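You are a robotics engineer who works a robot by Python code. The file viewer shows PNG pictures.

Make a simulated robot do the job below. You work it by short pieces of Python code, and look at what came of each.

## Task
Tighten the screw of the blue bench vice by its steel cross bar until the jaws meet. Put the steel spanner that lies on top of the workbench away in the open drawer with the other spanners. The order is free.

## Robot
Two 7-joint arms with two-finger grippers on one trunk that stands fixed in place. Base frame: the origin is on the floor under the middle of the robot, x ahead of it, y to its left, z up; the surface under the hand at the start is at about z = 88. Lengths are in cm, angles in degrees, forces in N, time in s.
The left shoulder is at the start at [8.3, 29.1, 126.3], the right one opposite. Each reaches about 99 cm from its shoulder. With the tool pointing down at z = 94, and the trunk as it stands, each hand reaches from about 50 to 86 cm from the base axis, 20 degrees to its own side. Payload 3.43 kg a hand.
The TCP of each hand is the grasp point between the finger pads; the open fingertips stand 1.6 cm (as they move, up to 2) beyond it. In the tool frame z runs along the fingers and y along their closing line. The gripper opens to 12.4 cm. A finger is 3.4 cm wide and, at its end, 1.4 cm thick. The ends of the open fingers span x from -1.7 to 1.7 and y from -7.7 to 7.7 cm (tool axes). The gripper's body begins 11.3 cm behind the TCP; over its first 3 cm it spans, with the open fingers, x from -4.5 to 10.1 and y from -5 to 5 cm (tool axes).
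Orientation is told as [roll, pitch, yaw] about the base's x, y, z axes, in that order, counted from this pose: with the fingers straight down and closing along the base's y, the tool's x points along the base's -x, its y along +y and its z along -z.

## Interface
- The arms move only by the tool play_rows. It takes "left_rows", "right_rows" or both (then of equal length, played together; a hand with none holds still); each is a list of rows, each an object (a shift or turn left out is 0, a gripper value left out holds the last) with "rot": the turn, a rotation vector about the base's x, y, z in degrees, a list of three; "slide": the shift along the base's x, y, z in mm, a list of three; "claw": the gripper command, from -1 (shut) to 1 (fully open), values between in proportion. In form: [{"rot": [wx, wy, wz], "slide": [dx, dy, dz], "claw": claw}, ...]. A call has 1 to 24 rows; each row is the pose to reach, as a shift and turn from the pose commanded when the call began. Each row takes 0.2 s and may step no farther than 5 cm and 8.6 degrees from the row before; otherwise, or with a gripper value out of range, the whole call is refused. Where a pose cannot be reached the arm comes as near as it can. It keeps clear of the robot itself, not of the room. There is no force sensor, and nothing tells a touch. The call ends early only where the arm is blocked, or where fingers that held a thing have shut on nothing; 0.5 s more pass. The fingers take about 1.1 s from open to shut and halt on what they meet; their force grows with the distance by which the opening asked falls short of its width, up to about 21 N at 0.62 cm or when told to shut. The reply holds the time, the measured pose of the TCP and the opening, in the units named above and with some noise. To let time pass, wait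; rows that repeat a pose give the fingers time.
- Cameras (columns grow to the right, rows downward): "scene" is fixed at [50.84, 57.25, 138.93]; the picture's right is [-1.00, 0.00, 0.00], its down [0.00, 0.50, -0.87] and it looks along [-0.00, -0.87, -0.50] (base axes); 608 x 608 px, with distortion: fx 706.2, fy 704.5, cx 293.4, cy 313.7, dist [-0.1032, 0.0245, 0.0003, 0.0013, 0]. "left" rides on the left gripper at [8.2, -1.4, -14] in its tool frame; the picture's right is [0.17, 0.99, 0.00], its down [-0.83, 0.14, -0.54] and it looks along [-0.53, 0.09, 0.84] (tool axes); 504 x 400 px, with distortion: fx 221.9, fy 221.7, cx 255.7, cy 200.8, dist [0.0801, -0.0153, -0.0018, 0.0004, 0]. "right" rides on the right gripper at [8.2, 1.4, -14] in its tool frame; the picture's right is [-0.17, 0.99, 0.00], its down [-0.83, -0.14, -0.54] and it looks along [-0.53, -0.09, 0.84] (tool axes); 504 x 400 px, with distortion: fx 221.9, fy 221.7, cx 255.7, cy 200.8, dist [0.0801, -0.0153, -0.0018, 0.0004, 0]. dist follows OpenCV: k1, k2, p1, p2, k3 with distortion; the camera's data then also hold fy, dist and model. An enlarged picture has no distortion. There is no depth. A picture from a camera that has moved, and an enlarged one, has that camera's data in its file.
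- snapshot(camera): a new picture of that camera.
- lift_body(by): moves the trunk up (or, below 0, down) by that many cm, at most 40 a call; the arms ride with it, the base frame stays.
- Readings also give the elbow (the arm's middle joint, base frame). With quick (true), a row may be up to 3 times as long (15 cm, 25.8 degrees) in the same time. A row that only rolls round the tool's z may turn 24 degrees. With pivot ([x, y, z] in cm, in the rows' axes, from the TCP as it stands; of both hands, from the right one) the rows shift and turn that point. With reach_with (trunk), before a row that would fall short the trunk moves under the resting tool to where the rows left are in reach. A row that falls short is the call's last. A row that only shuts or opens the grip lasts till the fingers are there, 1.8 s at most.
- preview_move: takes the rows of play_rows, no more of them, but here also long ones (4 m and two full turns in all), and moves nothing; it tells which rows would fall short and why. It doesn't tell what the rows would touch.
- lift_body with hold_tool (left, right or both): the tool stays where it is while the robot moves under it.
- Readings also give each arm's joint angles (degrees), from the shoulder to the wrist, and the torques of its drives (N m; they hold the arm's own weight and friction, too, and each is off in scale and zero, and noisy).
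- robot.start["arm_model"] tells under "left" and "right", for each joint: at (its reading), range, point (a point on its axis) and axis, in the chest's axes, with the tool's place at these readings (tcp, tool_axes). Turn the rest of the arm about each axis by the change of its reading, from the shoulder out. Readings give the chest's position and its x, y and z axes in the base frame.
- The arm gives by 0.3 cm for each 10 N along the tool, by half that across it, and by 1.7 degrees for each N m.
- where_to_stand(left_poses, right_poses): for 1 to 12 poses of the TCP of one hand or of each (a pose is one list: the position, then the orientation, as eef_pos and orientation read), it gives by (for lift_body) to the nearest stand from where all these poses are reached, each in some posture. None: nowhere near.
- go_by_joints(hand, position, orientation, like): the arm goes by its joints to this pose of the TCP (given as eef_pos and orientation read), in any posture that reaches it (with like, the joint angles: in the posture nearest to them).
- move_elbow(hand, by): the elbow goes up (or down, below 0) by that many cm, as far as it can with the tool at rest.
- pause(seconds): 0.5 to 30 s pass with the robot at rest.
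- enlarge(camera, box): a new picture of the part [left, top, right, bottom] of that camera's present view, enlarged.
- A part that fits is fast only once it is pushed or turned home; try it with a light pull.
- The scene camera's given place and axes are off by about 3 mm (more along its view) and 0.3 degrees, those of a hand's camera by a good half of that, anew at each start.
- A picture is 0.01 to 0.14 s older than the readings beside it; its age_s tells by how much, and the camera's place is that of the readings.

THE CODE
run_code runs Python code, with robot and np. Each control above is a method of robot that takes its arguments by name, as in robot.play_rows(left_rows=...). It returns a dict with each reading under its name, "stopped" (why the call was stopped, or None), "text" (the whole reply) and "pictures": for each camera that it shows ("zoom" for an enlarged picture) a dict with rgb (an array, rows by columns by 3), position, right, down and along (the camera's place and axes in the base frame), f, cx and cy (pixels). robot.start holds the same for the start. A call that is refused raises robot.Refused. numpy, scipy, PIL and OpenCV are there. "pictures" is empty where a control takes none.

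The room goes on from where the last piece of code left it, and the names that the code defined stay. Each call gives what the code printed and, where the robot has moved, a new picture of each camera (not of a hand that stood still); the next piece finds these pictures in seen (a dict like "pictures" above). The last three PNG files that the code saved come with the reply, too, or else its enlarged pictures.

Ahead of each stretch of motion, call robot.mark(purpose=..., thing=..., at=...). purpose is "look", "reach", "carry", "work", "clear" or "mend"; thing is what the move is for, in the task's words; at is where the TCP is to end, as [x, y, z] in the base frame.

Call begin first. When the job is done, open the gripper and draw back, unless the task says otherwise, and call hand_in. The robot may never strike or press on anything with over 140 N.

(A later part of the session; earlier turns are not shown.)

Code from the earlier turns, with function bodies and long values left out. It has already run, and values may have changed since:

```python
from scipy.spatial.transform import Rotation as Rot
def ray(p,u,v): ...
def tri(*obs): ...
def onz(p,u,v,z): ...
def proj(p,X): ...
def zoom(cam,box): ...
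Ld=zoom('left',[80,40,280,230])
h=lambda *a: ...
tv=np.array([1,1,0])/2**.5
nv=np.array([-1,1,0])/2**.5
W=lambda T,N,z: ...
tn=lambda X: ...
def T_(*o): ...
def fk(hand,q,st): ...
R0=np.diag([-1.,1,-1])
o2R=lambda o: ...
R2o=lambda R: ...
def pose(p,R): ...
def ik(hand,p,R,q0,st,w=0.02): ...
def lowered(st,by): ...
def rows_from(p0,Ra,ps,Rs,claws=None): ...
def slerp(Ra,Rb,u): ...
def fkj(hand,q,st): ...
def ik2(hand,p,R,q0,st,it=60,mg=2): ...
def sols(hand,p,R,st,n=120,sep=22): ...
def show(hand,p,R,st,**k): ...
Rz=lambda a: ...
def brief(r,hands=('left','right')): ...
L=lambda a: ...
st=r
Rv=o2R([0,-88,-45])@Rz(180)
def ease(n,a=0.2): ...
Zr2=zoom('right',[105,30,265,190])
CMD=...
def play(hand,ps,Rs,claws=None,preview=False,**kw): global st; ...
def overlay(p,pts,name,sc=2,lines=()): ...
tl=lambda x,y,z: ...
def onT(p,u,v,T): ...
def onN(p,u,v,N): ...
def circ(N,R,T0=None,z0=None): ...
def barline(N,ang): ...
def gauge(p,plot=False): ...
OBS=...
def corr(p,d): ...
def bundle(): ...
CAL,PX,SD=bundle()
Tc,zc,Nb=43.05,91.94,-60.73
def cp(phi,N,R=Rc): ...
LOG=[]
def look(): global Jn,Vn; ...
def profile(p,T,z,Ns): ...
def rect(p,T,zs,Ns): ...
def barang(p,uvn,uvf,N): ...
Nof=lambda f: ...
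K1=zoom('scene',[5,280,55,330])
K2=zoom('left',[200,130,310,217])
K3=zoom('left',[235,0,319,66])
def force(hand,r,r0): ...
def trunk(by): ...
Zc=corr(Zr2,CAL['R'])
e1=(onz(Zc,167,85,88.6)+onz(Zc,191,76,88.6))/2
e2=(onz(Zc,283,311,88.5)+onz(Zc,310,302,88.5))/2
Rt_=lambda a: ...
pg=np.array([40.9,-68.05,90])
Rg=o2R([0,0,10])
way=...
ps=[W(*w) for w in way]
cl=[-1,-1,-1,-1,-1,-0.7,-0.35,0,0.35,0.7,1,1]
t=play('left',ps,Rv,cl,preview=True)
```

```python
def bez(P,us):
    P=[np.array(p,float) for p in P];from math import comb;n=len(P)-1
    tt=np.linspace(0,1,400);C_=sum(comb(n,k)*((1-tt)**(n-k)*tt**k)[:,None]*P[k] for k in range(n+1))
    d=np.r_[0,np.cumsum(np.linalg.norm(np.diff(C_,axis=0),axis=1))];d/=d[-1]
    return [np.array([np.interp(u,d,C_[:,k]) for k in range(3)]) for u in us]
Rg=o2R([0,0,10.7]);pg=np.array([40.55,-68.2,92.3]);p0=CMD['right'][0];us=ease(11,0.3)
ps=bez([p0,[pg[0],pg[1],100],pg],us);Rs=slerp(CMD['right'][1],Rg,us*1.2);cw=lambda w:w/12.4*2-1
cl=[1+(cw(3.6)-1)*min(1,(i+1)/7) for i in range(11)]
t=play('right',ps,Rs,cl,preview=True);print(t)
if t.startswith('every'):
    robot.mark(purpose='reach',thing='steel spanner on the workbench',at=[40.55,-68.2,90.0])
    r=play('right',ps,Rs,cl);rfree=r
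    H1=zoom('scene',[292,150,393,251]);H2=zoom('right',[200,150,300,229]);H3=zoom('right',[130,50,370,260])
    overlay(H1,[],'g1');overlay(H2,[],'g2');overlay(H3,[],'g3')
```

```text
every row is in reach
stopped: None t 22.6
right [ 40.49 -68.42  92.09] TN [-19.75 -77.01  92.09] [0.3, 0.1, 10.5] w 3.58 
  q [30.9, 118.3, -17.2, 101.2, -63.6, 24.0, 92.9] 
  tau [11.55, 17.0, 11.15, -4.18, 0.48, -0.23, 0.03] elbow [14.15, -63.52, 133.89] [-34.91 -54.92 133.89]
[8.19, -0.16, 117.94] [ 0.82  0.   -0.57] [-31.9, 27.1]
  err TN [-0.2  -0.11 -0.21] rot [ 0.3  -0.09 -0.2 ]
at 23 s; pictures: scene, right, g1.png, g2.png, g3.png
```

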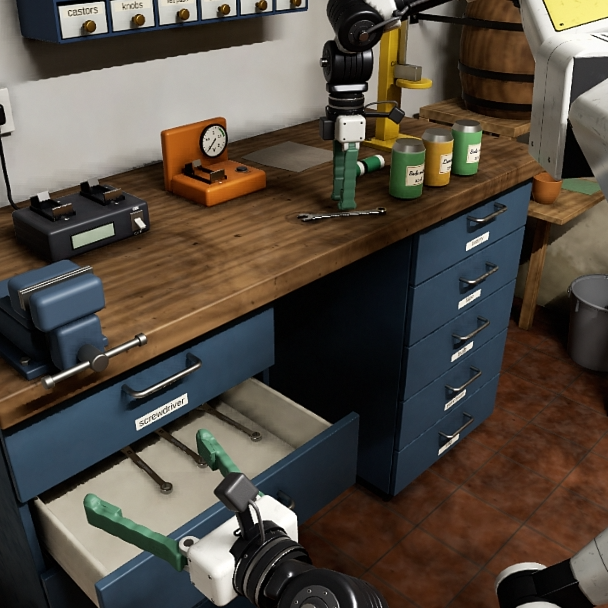

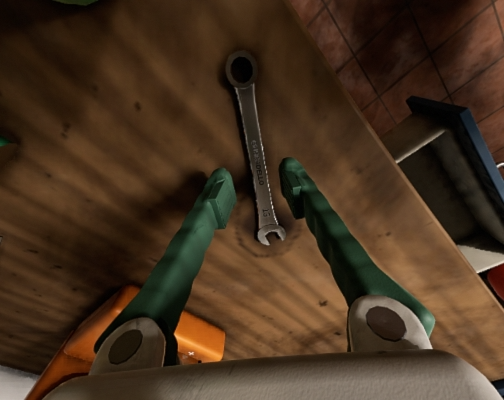

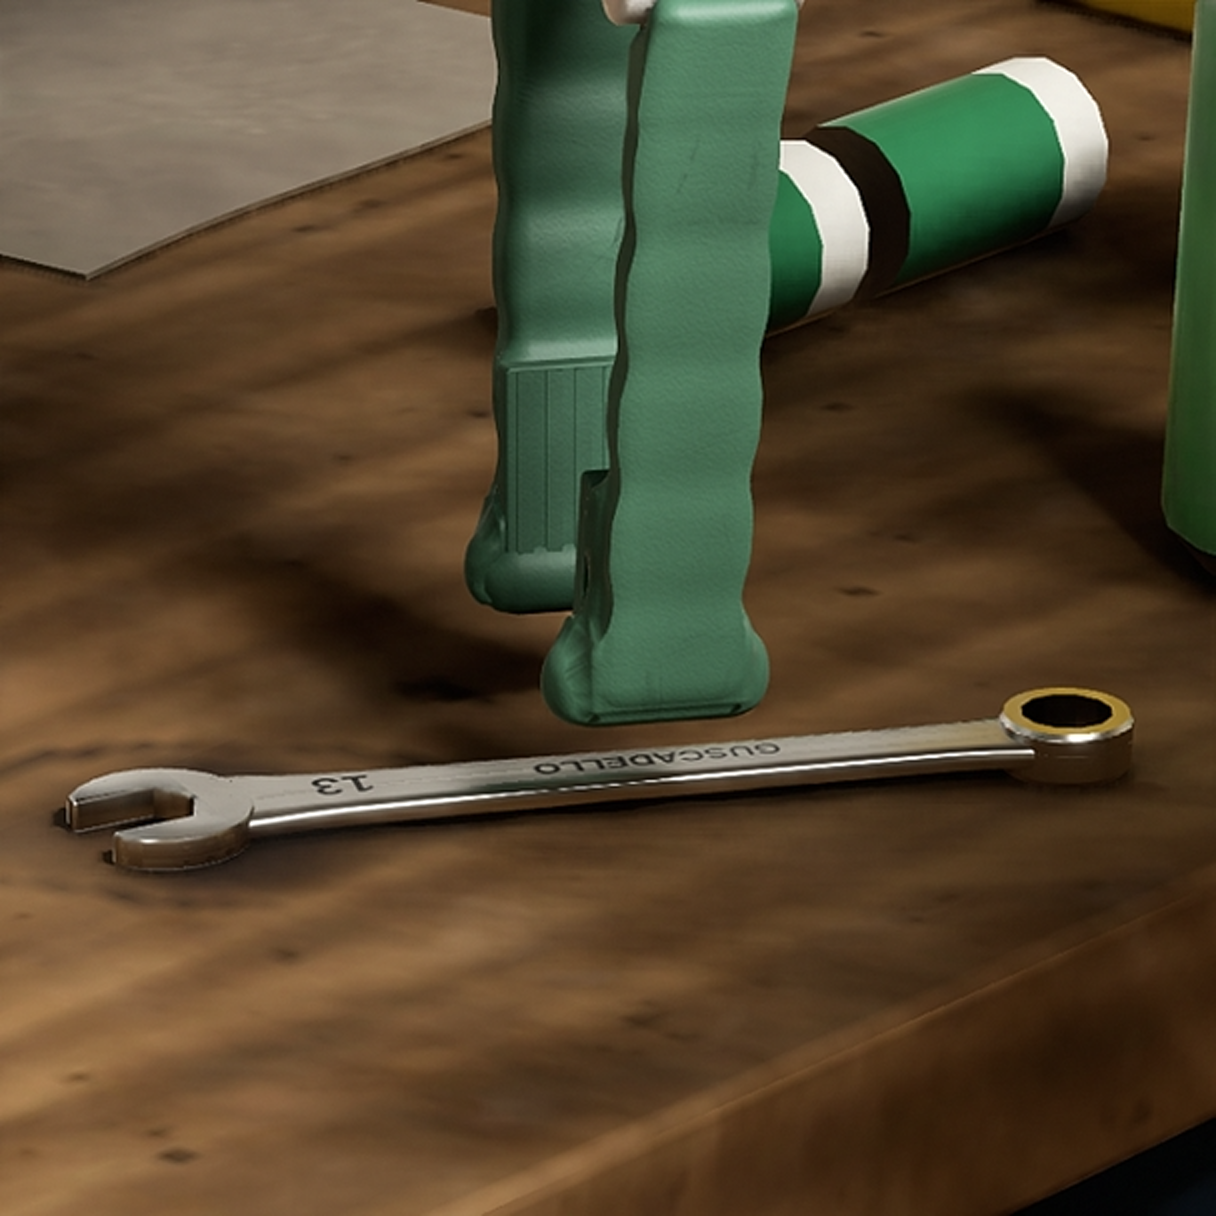

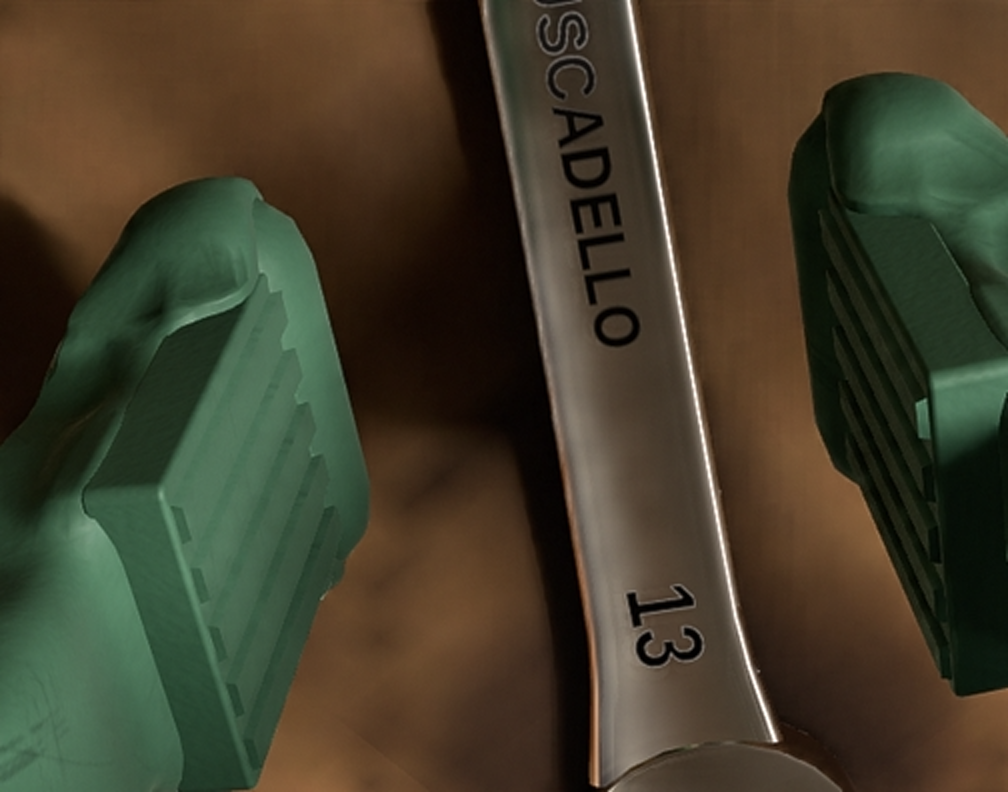

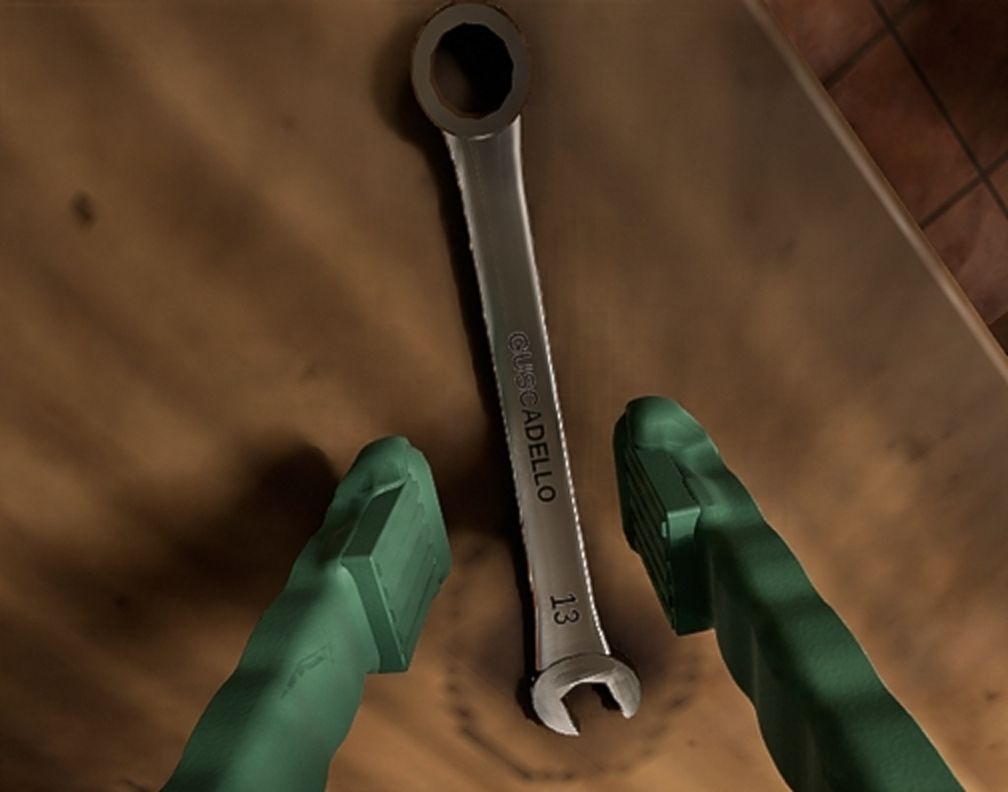

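```python
pt=np.array(st['right_eef_pos']);Rt=o2R(st['right_orientation'])
OBS['13'].append((H3,'R2',*h(565,608)));OBS['ring'].append((H3,'R2',*h(471,69)));OBS['ta'].append((H3,'R2',*h(578,733)));OBS['tb'].append((H3,'R2',*h(627,716)))
OBS['O']=[(H1,'S',*h(547,767)),(H2,'R2',*h(617,327))];OBS['G']=[(H1,'S',*h(766,747)),(H3,'R2',*h(518,340))]
OBS['qa']=[(H1,'S',*h(508,365)),(H2,'R2',*h(250,790))]
CAL,PX,SD=bundle()
for n in ('13','ring','ta','tb','O','G','knot','qa','r1','r2','r3','d1','d2'): print(n,PX[n],SD[n],(PX[n]-pt)@Rt)
Hc=corr(H2,CAL['R']);Sc=corr(H1,CAL['S'])
def ontool(p,u,v,k,val):
    o,d=ray(p,u,v);o=(o-pt)@Rt;d=d@Rt;return o+d*(val-o[k])/d[k]
print('pad corners',ontool(Hc,*h(162,492),0,1.16),ontool(Hc,*h(932,377),0,1.16))
print('inner tips',ontool(Hc,*h(335,350),2,1.4),ontool(Hc,*h(800,280),2,1.4))
print('shank edges',[ontool(Hc,*h(*uv),2,3.6) for uv in [(482,10),(637,0),(537,330),(686,320)]])
print('tip bottoms',[ontool(Sc,*h(660,722),1,y) for y in (2.2,2.5,2.8)],[ontool(Sc,*h(540,613),1,y) for y in (-1.9,-2.1,-2.4)])
```

```text
cost 9.995892002183872 208 max 1.3359424979868588
[[ 0.01  0.09  0.13 -0.18  0.19  0.19]
 [ 0.1  -0.07  0.06 -0.09  0.2  -0.03]
 [-0.08  0.06  0.03  0.16 -0.1  -0.06]
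 [ 0.01 -0.01 -0.   -0.    0.02  0.01]
 [ 0.01  0.01 -0.   -0.02  0.04 -0.03]
 [-0.01 -0.01  0.01 -0.01 -0.01  0.  ]
 [-0.02 -0.01 -0.01  0.05 -0.05 -0.05]
 [ 0.01 -0.01  0.    0.02  0.03  0.01]
 [-0.    0.03  0.01 -0.03 -0.01  0.01]] ['L0', 'L1', 'L2', 'R0', 'R1', 'R2']
13 [ 44.81 -67.42  88.46] [0.13 0.16 0.15] [-4.44  0.18  3.62]
ring [ 33.04 -69.56  88.81] [0.13 0.17 0.16] [7.53 0.22 3.3 ]
ta [ 49.08 -66.87  88.42] [0.13 0.16 0.14] [-8.73 -0.06  3.66]
tb [ 48.46 -65.56  88.4 ] [0.12 0.16 0.14] [-8.36  1.34  3.69]
O [ 41.52 -67.98  88.53] [0.13 0.16 0.15] [-1.1   0.23  3.56]
G [ 37.94 -68.69  88.56] [0.13 0.17 0.16] [2.55 0.18 3.54]
knot [ 42.83 -72.85  87.9 ] [0.14 0.18 0.16] [-1.5  -4.8   4.16]
qa [ 42.12 -70.61  94.26] [0.13 0.16 0.14] [-1.2  -2.44 -2.19]
r1 [ 56.95 -43.19  55.36] [0.18 0.35 0.41] [-20.85  21.62  36.8 ]
r2 [ 66.06 -36.38  55.13] [0.2  0.33 0.4 ] [-31.05  26.65  37.05]
r3 [ 71.55 -29.95  55.2 ] [0.21 0.32 0.39] [-37.61  31.97  36.99]
d1 [ 39.44 -34.62  66.58] [0.13 0.15 0.21] [-5.18 33.29 25.67]
d2 [ 40.28 -35.53  66.53] [0.13 0.15 0.21] [-5.83 32.24 25.72]
pad corners [ 1.16 -2.45 -2.  ] [ 1.16  2.45 -1.93]
inner tips [ 0.23 -1.84  1.4 ] [0.25 1.82 1.4 ]
shank edges [array([ 1.99, -0.41,  3.6 ]), array([1.87, 0.85, 3.6 ]), array([-1.  , -0.47,  3.6 ]), array([-1.11,  0.85,  3.6 ])]
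tip bottoms [array([0.2 , 2.2 , 2.16]), array([0.12, 2.5 , 2.04]), array([0.04, 2.8 , 1.92])] [array([-0.72, -1.9 ,  1.79]), array([-0.67, -2.1 ,  1.87]), array([-0.59, -2.4 ,  1.99])]
at 23 s; pictures: none, as the robot has not moved
```

```python
p0=CMD['right'][0];p1=p0+Rg@np.array([0,0.2,0])+[0,0,-2.38]
ps=[p0+(p1-p0)*u for u in (0.25,0.6,0.88,1,1)];cl=[cw(3.2),cw(2.8),cw(2.8),cw(2.8),-1]
r=play('right',ps,Rg,cl);print(force('right',r,rfree))
H1=zoom('scene',[292,150,393,251]);H2=zoom('right',[200,140,300,219]);overlay(H1,[],'g1');overlay(H2,[],'g2')
```

```text
stopped: None t 24.5
right [ 40.55 -68.24  89.71] TN [-19.58 -76.93  89.71] [0.1, 0.0, 10.5] w 1.24 
  q [29.1, 116.2, -16.8, 101.7, -62.3, 21.2, 93.8] 
  tau [10.63, 16.95, 11.76, -4.21, 0.42, -0.17, -0.04] elbow [14.36, -63.8, 132.66] [-34.96 -55.27 132.66]
[8.19, -0.15, 117.94] [ 0.82  0.   -0.57] [-31.9, 27.1]
  err TN [-0.14 -0.19 -0.21] rot [ 0.08 -0.06 -0.2 ]
(array([ 0.33, -0.15, -0.62]), array([-0.82,  0.21,  0.61, -0.1 , -0.17,  0.05, -0.07]))
at 25 s; pictures: scene, right, g1.png, g2.png
```

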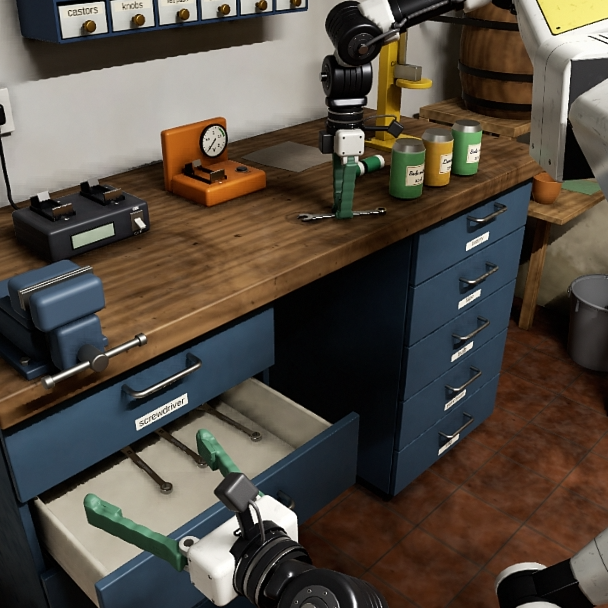

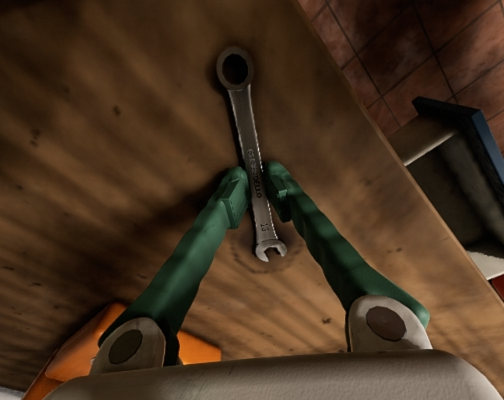

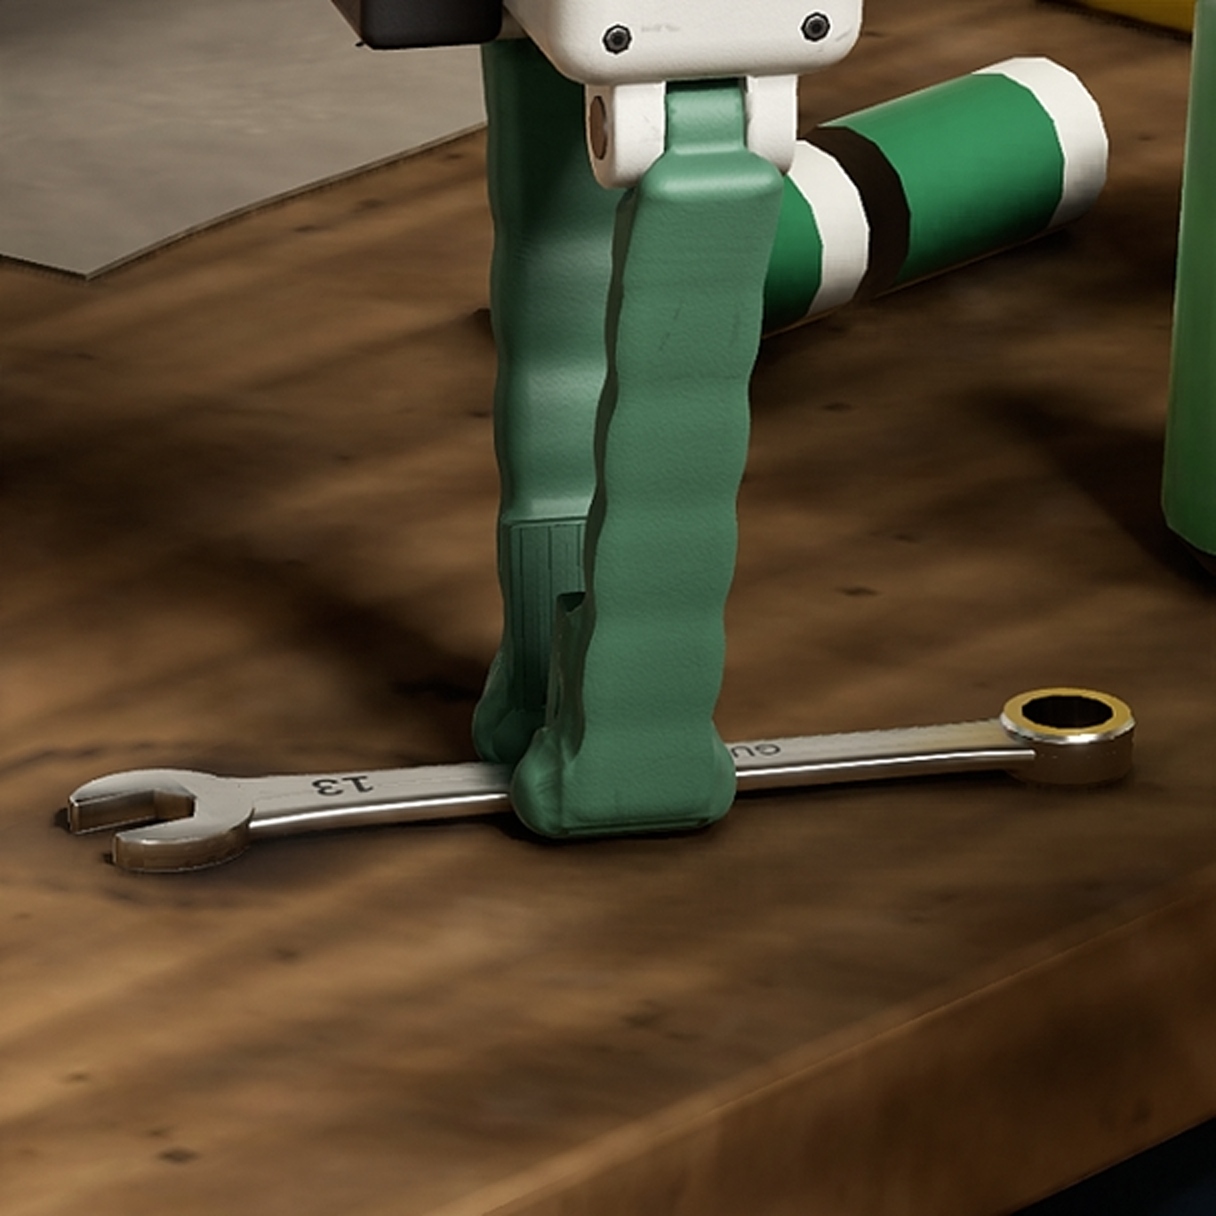

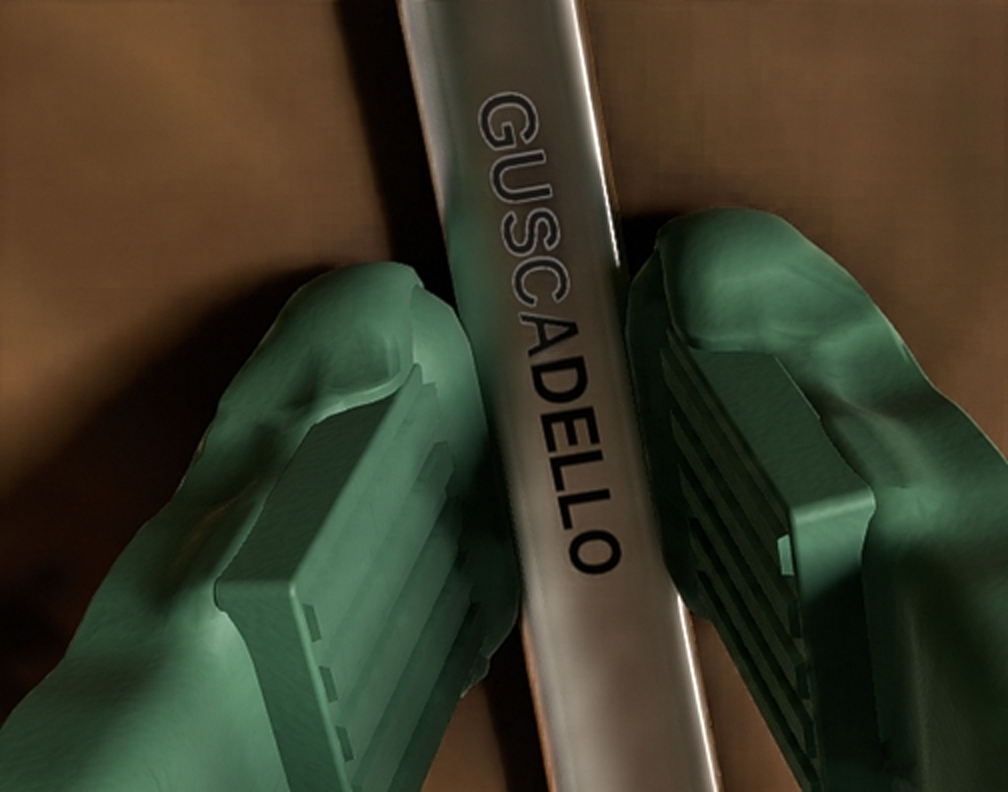

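```python
Hg=H2
CMD['right'][0]=CMD['right'][0]+np.array([0,-0.2,-0.2])
p0=CMD['right'][0];Rdrop=Rt_(-6)@o2R([0,0,45])
pa=W(-6,-74.5,94.5);pb=W(17.3,-60.5,92)
us=ease(11,0.35);psA=bez([p0,p0+[0,0,5],W(-15,-76,94.5),pa],us);RsA=slerp(Rg,Rdrop,np.clip(us-0.15,0,1)/0.85*0.4)
us=ease(15,0.25);psB=bez([pa,W(8,-72,94.5),W(16,-62,96),pb],us);RsB=slerp(Rg,Rdrop,0.4+0.6*us)
t=play('right',psA,RsA,preview=True);print(t)
t2=play('right',psA[1::2]+psB,list(RsA[1::2])+list(RsB),preview=True);print(t2)
print(robot.where_to_stand(right_poses=[pose(W(17.5,-61.5,56.5),Rdrop),pose(W(17.3,-60.5,75),Rdrop)])['text'])
if t.startswith('every') and t2.startswith('every'):
    robot.mark(purpose='carry',thing='steel spanner to the open drawer',at=L(W(17.5,-61.5,56.3)))
    r=play('right',psA,RsA)
    H2=zoom('right',[200,140,300,219]);H1=zoom('scene',[220,130,360,270])
```

```text
every row is in reach
every row is in reach
by: 0.0
stopped: None t 27.0
right [ 48.49 -56.67  94.81] TN [ -5.78 -74.36  94.81] [-2.1, -0.4, 24.4] w 1.24 
  q [13.6, 127.0, 5.9, 109.4, -59.8, 23.5, 101.1] 
  tau [17.89, 12.27, 10.6, -4.73, 0.42, -0.19, -0.04] elbow [21.03, -59.85, 137.45] [-27.45 -57.19 137.45]
[8.2, -0.15, 117.94] [ 0.82 -0.   -0.57] [-31.9, 27.1]
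  err TN [0.22 0.14 0.31] rot [ 0.28 -0.07 -0.02]
at 27 s; pictures: scene, right, 073_zoom.png, 074_zoom.png
```

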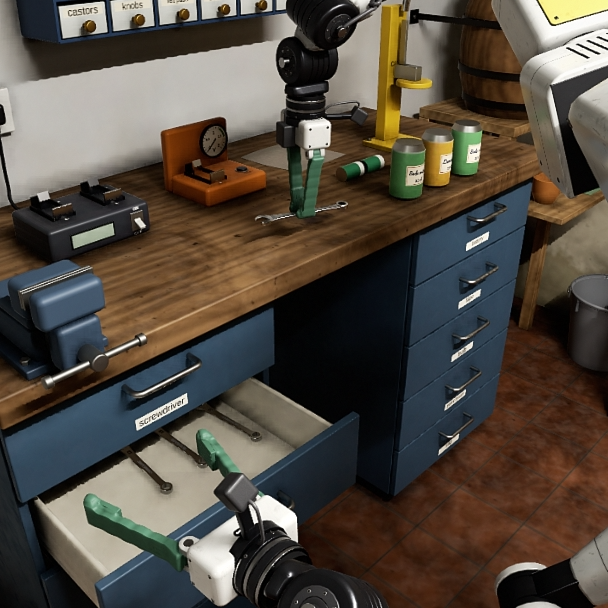

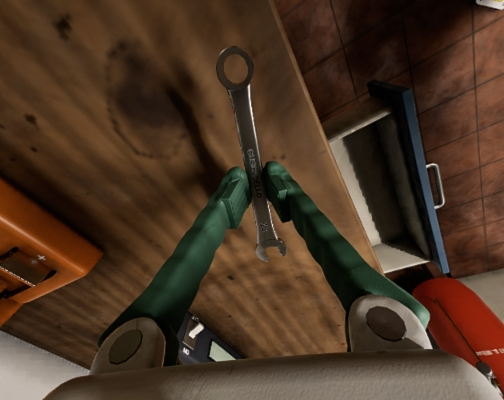

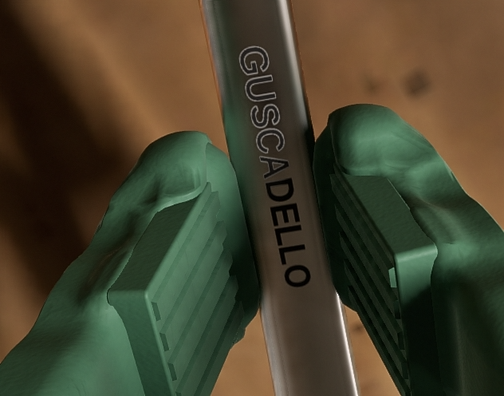

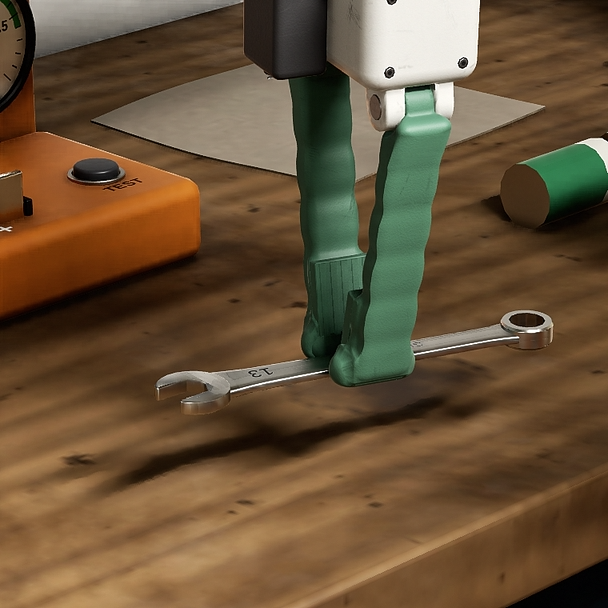

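```python
CMD['right'][0]=CMD['right'][0]+np.array([0,0.2,0.25])
t=play('right',psB,RsB,preview=True);print(t)
if t.startswith('every'):
    r=play('right',psB,RsB)
    pd=W(17.5,-61.5,56.3)
    print(play('right',[pb+(pd-pb)*u for u in ease(18,0.25)],Rdrop,preview=True))
    D1=zoom('right',[150,0,400,200]);D2=zoom('right',[180,270,330,390]);overlay(D1,[],'g1');overlay(D2,[],'g2')
```

```text
every row is in reach
stopped: None t 30.4
right [ 55.1  -30.75  91.89] TN [ 17.22 -60.71  91.89] [-5.7, 0.1, 45.0] w 1.24 
  q [-19.6, 144.1, 51.3, 115.3, -66.5, 13.9, 118.3] 
  tau [27.55, 2.77, 11.3, -3.28, 0.35, -0.34, 0.01] elbow [37.34, -49.46, 134.12] [ -8.57 -61.38 134.12]
[8.05, 0.03, 118.06] [ 0.82  0.   -0.57] [-31.9, 27.1]
  err TN [-0.08 -0.21 -0.11] rot [ 0.3  0.1 -0. ]
right hand would fall short: row 16, 17, 18 (row 16: joint 1, 2 at its end (1 is at the shoulder); short by 1.0 cm and 0.0 degrees; another posture of the arm reaches the last pose; with reach_with the robot looks for a place from which the rows are in reach)
at 30 s; pictures: scene, right, g1.png, g2.png
```

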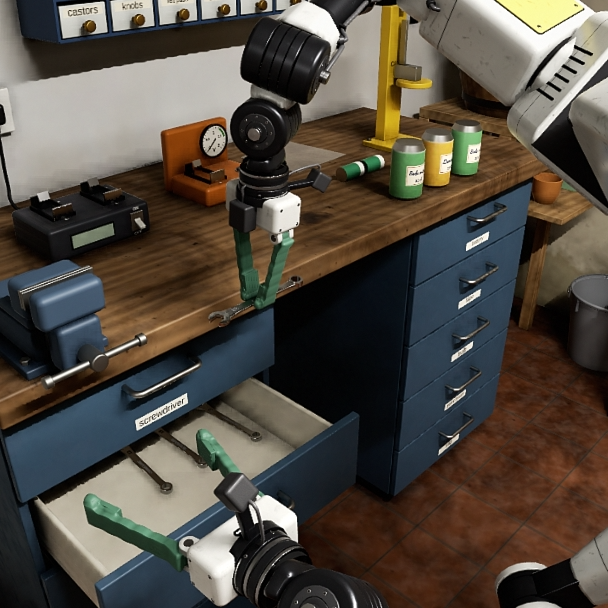

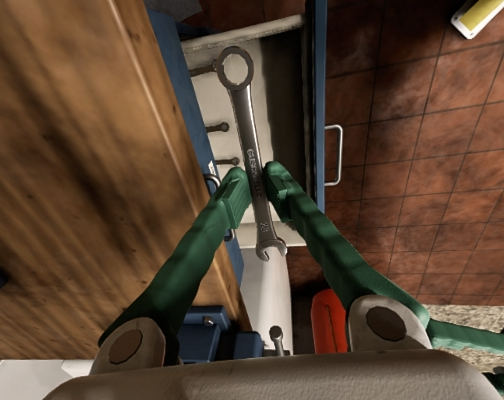

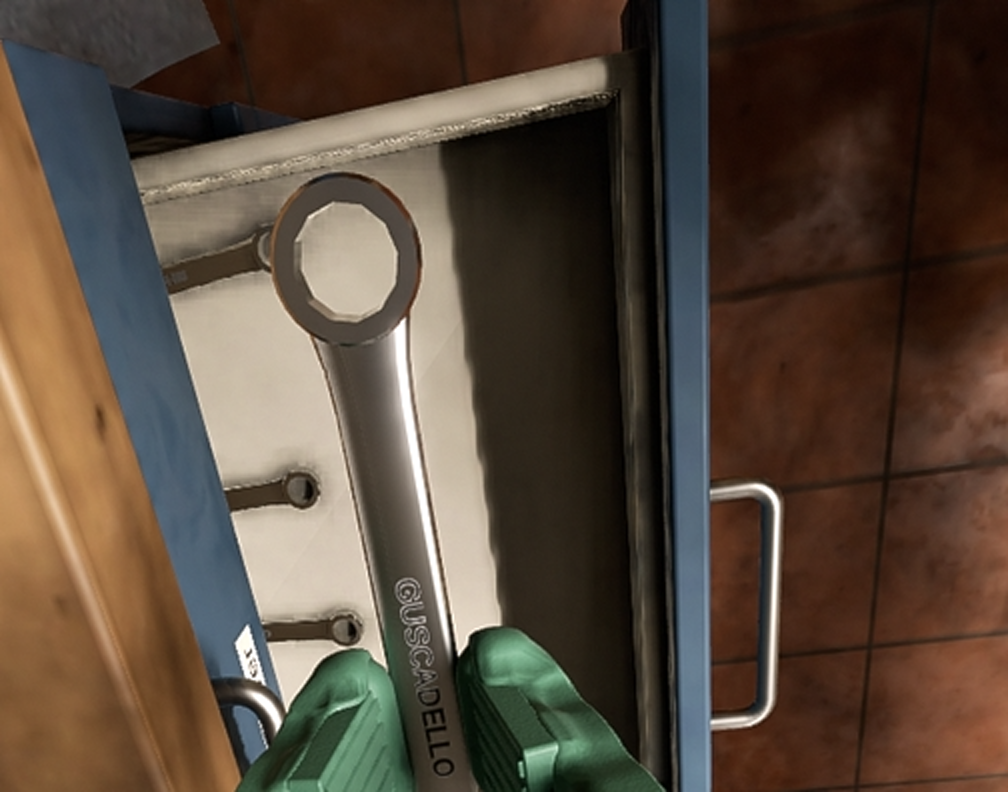

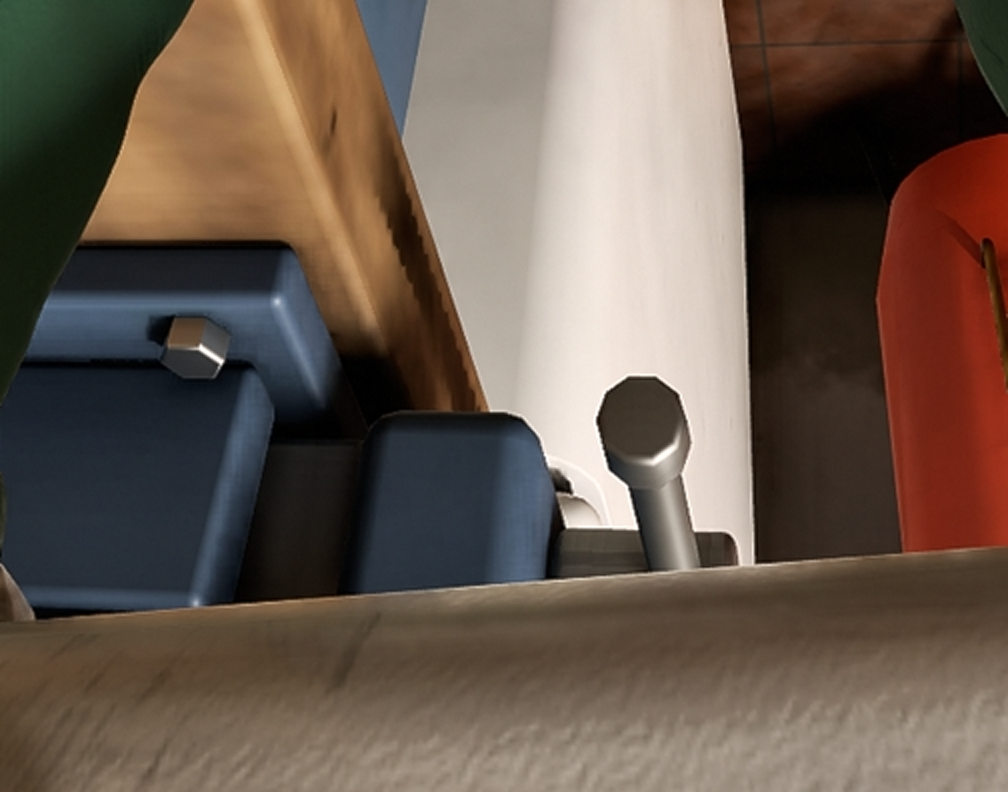

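```python
OBS['r2'].append((D1,'R3',*h(301,489)));OBS['r3'].append((D1,'R3',*h(345,629)))
Dz=zoom('scene',[135,405,275,510]);Dl=zoom('left',[270,195,354,262]);Wz=zoom('scene',[200,0,400,200])
pts=fkj('right',st['right_joint angles'],st)[2];print(tn(pts[3:]))
Wc=corr(Wz,CAL['S'])
ring=lambda c,R:[c+R*np.array([np.cos(a),np.sin(a),0]) for a in np.linspace(0,6.29,50)]
overlay(Wc,list(pts[3:]),'g1',lines=[ring(pts[4],6),ring(pts[5],5),[pts[4],pts[4]-8*nv]]);overlay(Dz,[],'g2');overlay(Dl,[],'g3')
print('J5 axis',tn(fkj('right',st['right_joint angles'],st)[3][3:,4]))
```

```text
[[ -8.65 -61.51 134.31]
 [ 16.29 -55.65 123.82]
 [ 17.2  -58.11 116.24]
 [ 17.2  -58.66 110.76]]
J5 axis [ 0.46 -0.83  0.32]
at 30 s; pictures: g1.png, g2.png, g3.png
```

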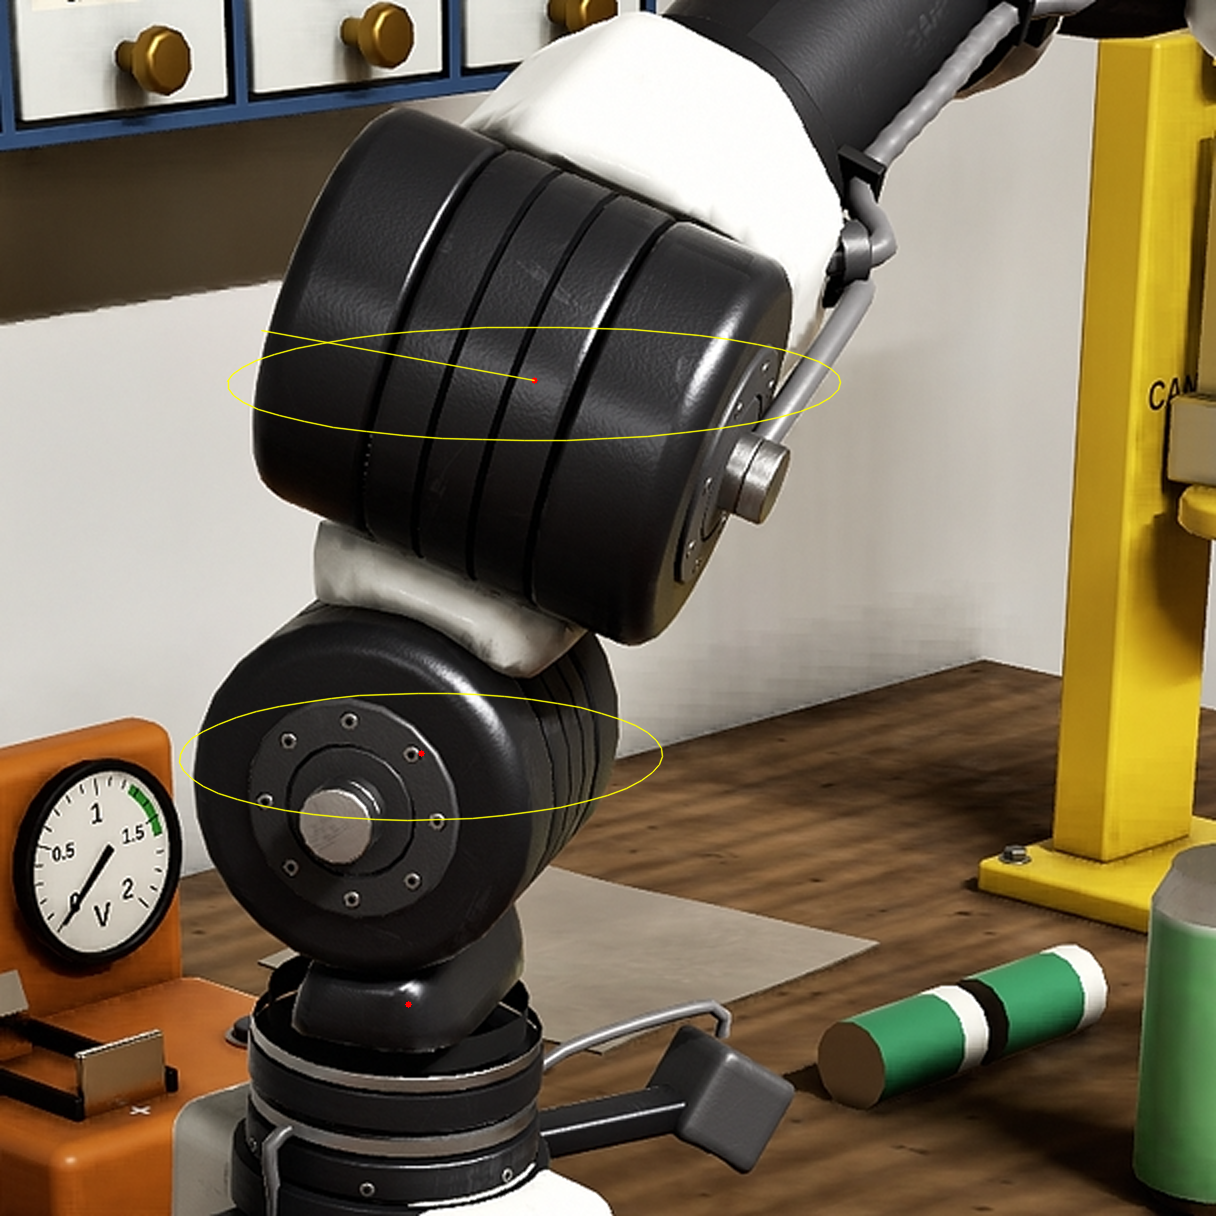

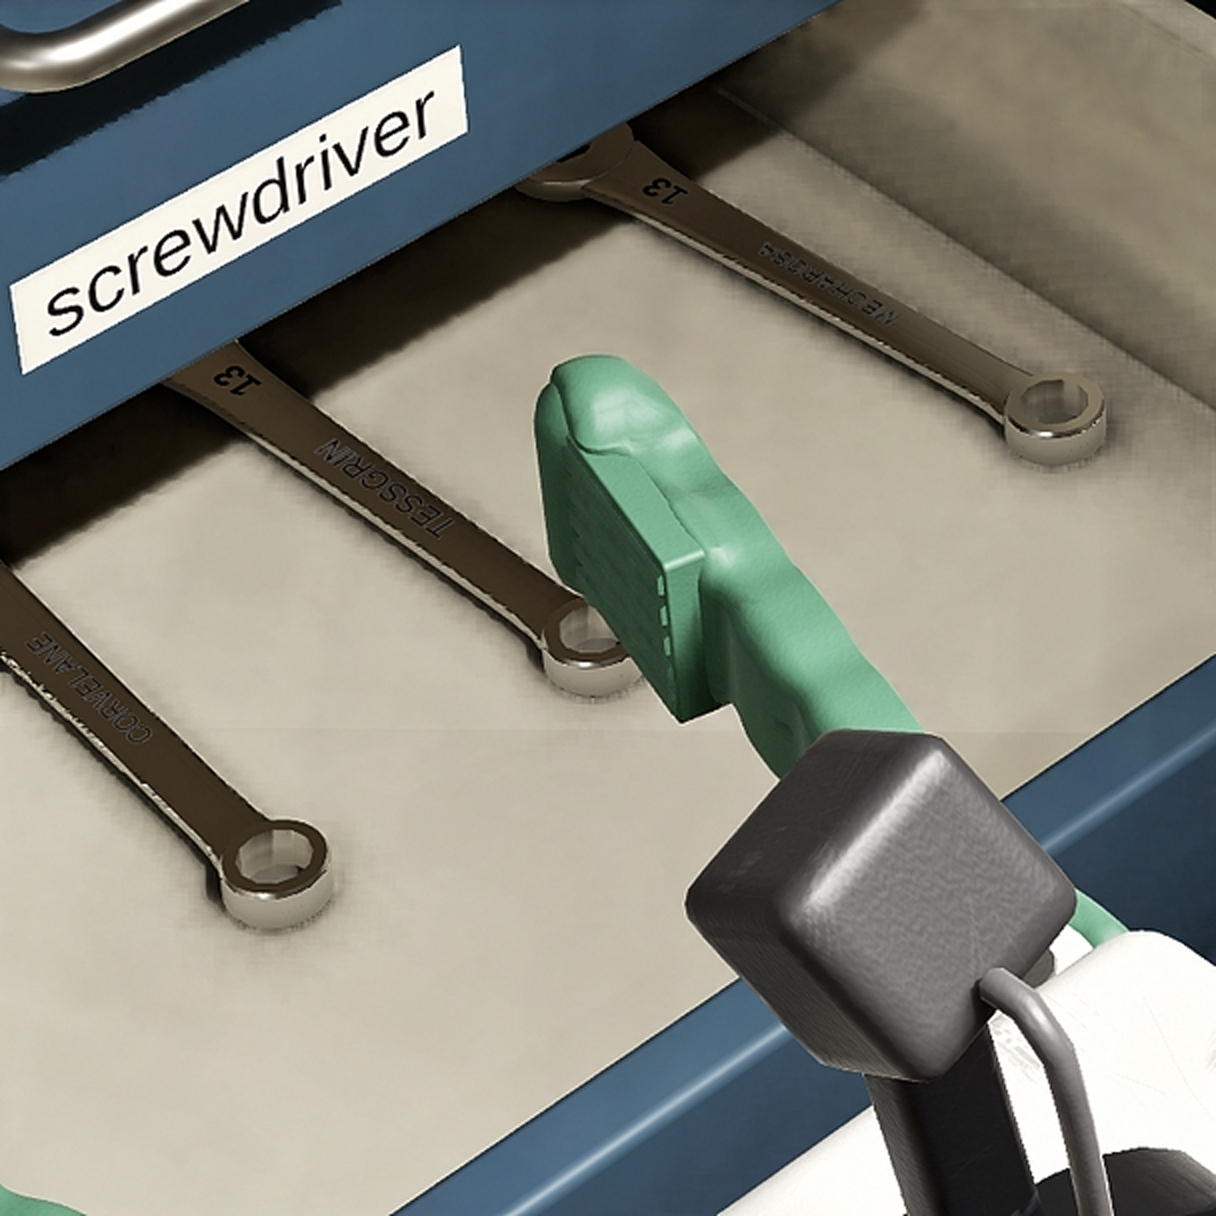

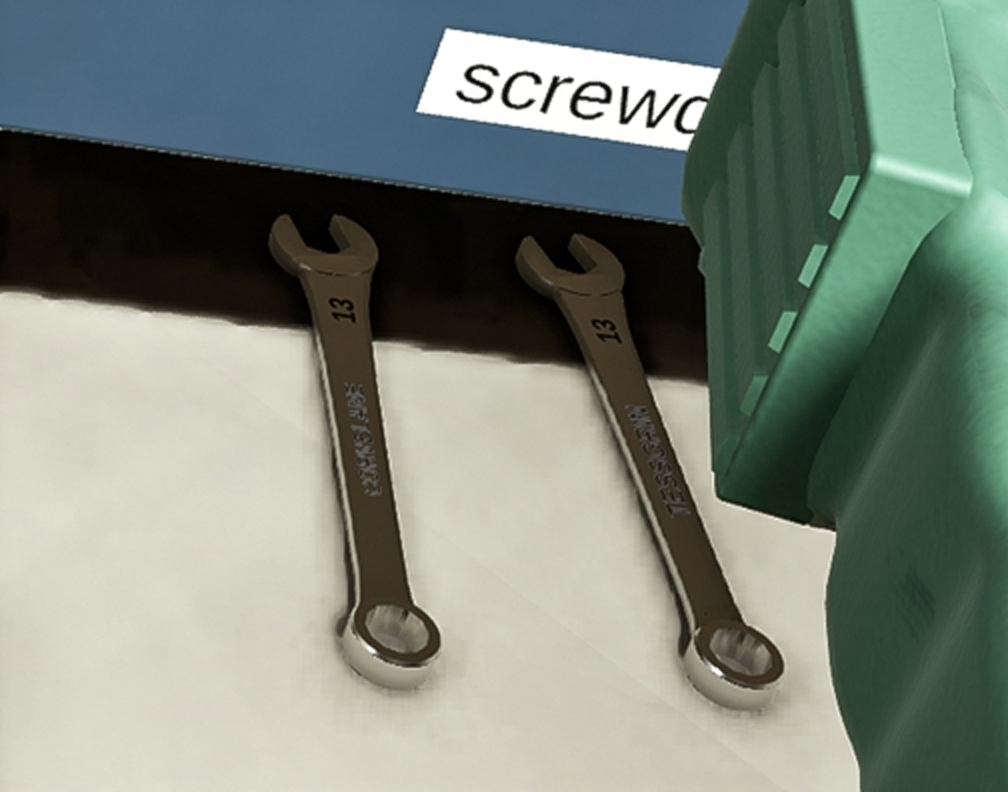

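```python
OBS['r2']=[(Dz,'S',*h(594,629)),(Dl,'L3',*h(739,653)),(D1,'R3',*h(301,489)),(Ld,'L0',*h(386,428))]
OBS['r3']=[(Dz,'S',*h(276,857)),(Dl,'L3',*h(398,634)),(D1,'R3',*h(345,629)),(Ld,'L0',*h(468,502))]
OBS['r1']=[(Dz,'S',*h(1054,401)),(Ld,'L0',*h(284,298))]
CAL,PX,SD=bundle()
for n in ('ring','knot','r1','r2','r3','d1','d2'): print(n,tn(PX[n]),SD[n])
Dc=corr(D1,CAL['R'])
print('side wall top',[tn(onz(Dc,*h(*uv),63.7)) for uv in [(400,102),(400,138),(610,94)]],'floor corner',tn(onz(Dc,*h(606,108),54.3)),'bench edge',[tn(onz(Dc,*h(*uv),84)) for uv in [(0,42),(212,675)]])
r=robot.lift_body(by=-12);brief(r);st=r
CMD['right'][0]=CMD['right'][0]+[0,0,-12];CMD['left'][0]=CMD['left'][0]+[0,0,-12]
Rdrop2=Rt_(-7)@o2R([0,0,45]);pd=W(18,-62.2,56.2);p0=CMD['right'][0];us=ease(14,0.3)
print(play('right',[p0+(pd-p0)*u for u in us],slerp(Rdrop,Rdrop2,us),preview=True))
q=r['right_joint angles']
for u in us[1::2]:
    q,e=ik2('right',p0+(pd-p0)*u,slerp(Rdrop,Rdrop2,u),q,st);print(q.round(0),round(e,2),*tn(fkj('right',q,st)[2][3:6]).round(1))
```

```text
cost 10.552343859416244 228 max 1.3117237567140925
[[-0.    0.09  0.18 -0.19  0.21  0.15]
 [ 0.11 -0.05  0.09 -0.04  0.16 -0.03]
 [-0.07  0.07  0.04  0.18 -0.1  -0.07]
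 [ 0.02 -0.   -0.01  0.    0.03  0.01]
 [ 0.01  0.01 -0.   -0.02  0.04 -0.03]
 [-0.01 -0.    0.01 -0.02  0.01  0.  ]
 [-0.01 -0.01  0.    0.03 -0.03  0.01]
 [-0.02 -0.01 -0.01  0.05 -0.06 -0.06]
 [ 0.01 -0.01  0.    0.03  0.03  0.01]
 [-0.    0.03  0.01 -0.03 -0.01  0.01]
 [ 0.    0.    0.   -0.    0.01 -0.  ]] ['L0', 'L1', 'L2', 'L3', 'R0', 'R1', 'R2', 'R3']
ring [-25.82 -72.55  88.82] [0.12 0.15 0.16]
knot [-21.22 -81.79  87.9 ] [0.12 0.16 0.16]
r1 [  9.7  -70.75  55.43] [0.13 0.32 0.32]
r2 [ 20.92 -72.41  55.18] [0.13 0.19 0.23]
r3 [ 29.33 -71.74  55.15] [0.14 0.18 0.23]
d1 [  3.39 -52.36  66.59] [0.12 0.14 0.2 ]
d2 [  3.34 -53.6   66.54] [0.12 0.14 0.2 ]
side wall top [array([  5.67, -62.81,  63.7 ]), array([  6.74, -63.01,  63.7 ]), array([  6.76, -55.21,  63.7 ])] floor corner [  6.71 -54.81  54.3 ] bench edge [array([  5.08, -67.93,  84.  ]), array([ 18.67, -67.79,  84.  ])]
stopped: None t 32.4
left [64.31  3.62 76.55] TN [ 48.03 -42.91  76.55] [4.7, 88.1, 139.5] w 12.41 
  q [64.0, 37.4, -57.0, 116.2, 7.2, -15.3, -141.4] 
  tau [14.88, 5.96, 7.68, 6.96, 2.26, 1.55, -0.24] elbow [27.09, 50.41, 75.99] [54.8  16.49 75.99]
right [ 54.96 -30.65  79.96] TN [ 17.19 -60.54  79.96] [-5.7, 0.1, 45.0] w 1.24 
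  q [-6.0, 146.5, 42.2, 122.1, -58.0, 14.9, 123.6] 
  tau [24.11, 3.04, 9.68, -4.08, 0.38, -0.33, -0.05] elbow [38.62, -48.65, 125.8] [ -7.09 -61.71 125.8 ]
[11.1, -0.03, 106.01] [ 0.76  0.   -0.65] [-19.9, 39.1]
every row is in reach
[-11. 145.  46. 122. -61.  12. 123.] 0.0 [ -6.9 -62.9 123.5] [ 16.5 -55.9 110.4] [ 17.3 -58.  102.7]
[-16. 145.  46. 121. -60.   7. 123.] 0.0 [ -5.7 -64.1 120.9] [ 17.  -56.6 106.8] [ 17.5 -58.2  98.9]
[-23. 145.  46. 118. -59.   1. 122.] 0.0 [ -4.5 -65.2 117.5] [ 17.5 -57.4 102.6] [ 17.6 -58.5  94.6]
[-30. 145.  47. 115. -59.  -4. 120.] 0.0 [ -3.5 -66.2 113.8] [ 18.  -58.2  98.3] [ 17.7 -58.7  90.3]
[-37. 145.  49. 112. -58.  -8. 117.] 0.0 [ -2.9 -66.7 109.9] [ 18.3 -59.   94. ] [ 17.8 -58.9  86. ]
[-43. 145.  51. 108. -57. -11. 114.] 0.0 [ -2.5 -67.  106.5] [ 18.6 -59.6  90.2] [ 17.9 -59.1  82.2]
[-46. 145.  52. 106. -57. -13. 113.] 0.0 [ -2.5 -67.  104.9] [ 18.7 -59.9  88.5] [ 18.  -59.2  80.5]
at 32 s; pictures: scene, right, left
```

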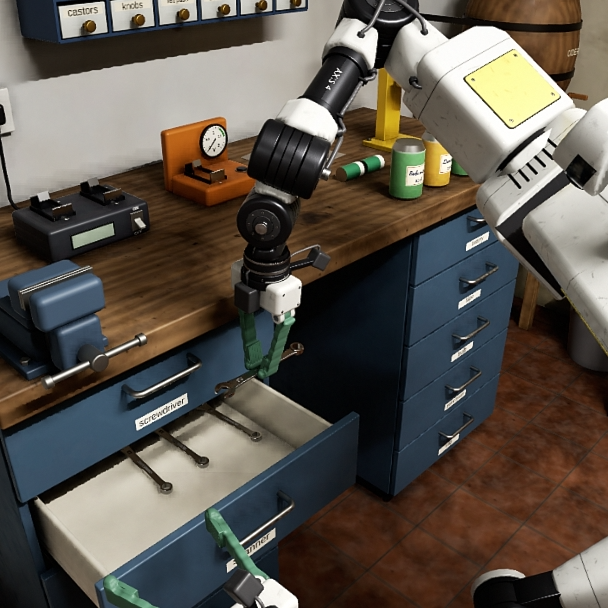

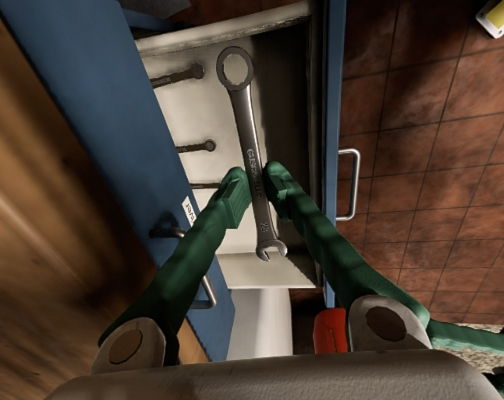

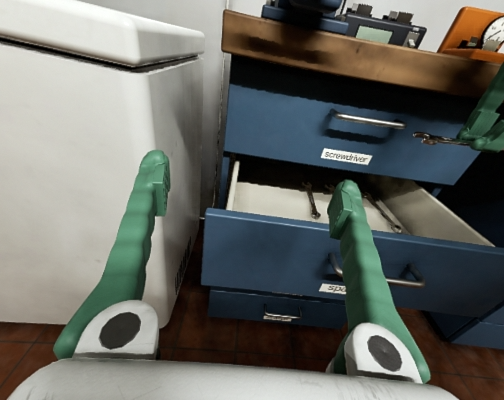

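```python
Rdrop2=Rt_(-7.5)@o2R([0,0,45]);pd=W(18,-62.1,56.7);p0=CMD['right'][0];us=ease(16,0.35)
ps=[p0+(pd-p0)*u for u in us];Rs=slerp(Rdrop,Rdrop2,us*1.5)
t=play('right',ps,Rs,preview=True);print(t)
if t.startswith('every'):
    r=play('right',ps,Rs);rlow=r
    E1=zoom('scene',[180,400,320,540]);E2=zoom('right',[40,20,400,306]);overlay(E1,[],'g1');overlay(E2,[],'g2')
```

```text
every row is in reach
stopped: None t 36.0
right [ 56.69 -31.14  56.56] TN [ 18.07 -62.11  56.56] [-7.6, 0.1, 45.1] w 1.24 
  q [-47.2, 143.8, 54.8, 106.2, -59.6, -14.2, 112.7] 
  tau [30.14, -0.31, 10.92, 0.55, 0.38, -0.35, 0.04] elbow [45.26, -49.58, 104.03] [ -3.05 -67.06 104.03]
[11.08, 0.06, 106.13] [ 0.76  0.   -0.65] [-19.9, 39.1]
  err TN [ 0.07 -0.01 -0.14] rot [-0.1  0.1  0.1]
at 36 s; pictures: scene, right, g1.png, g2.png
```

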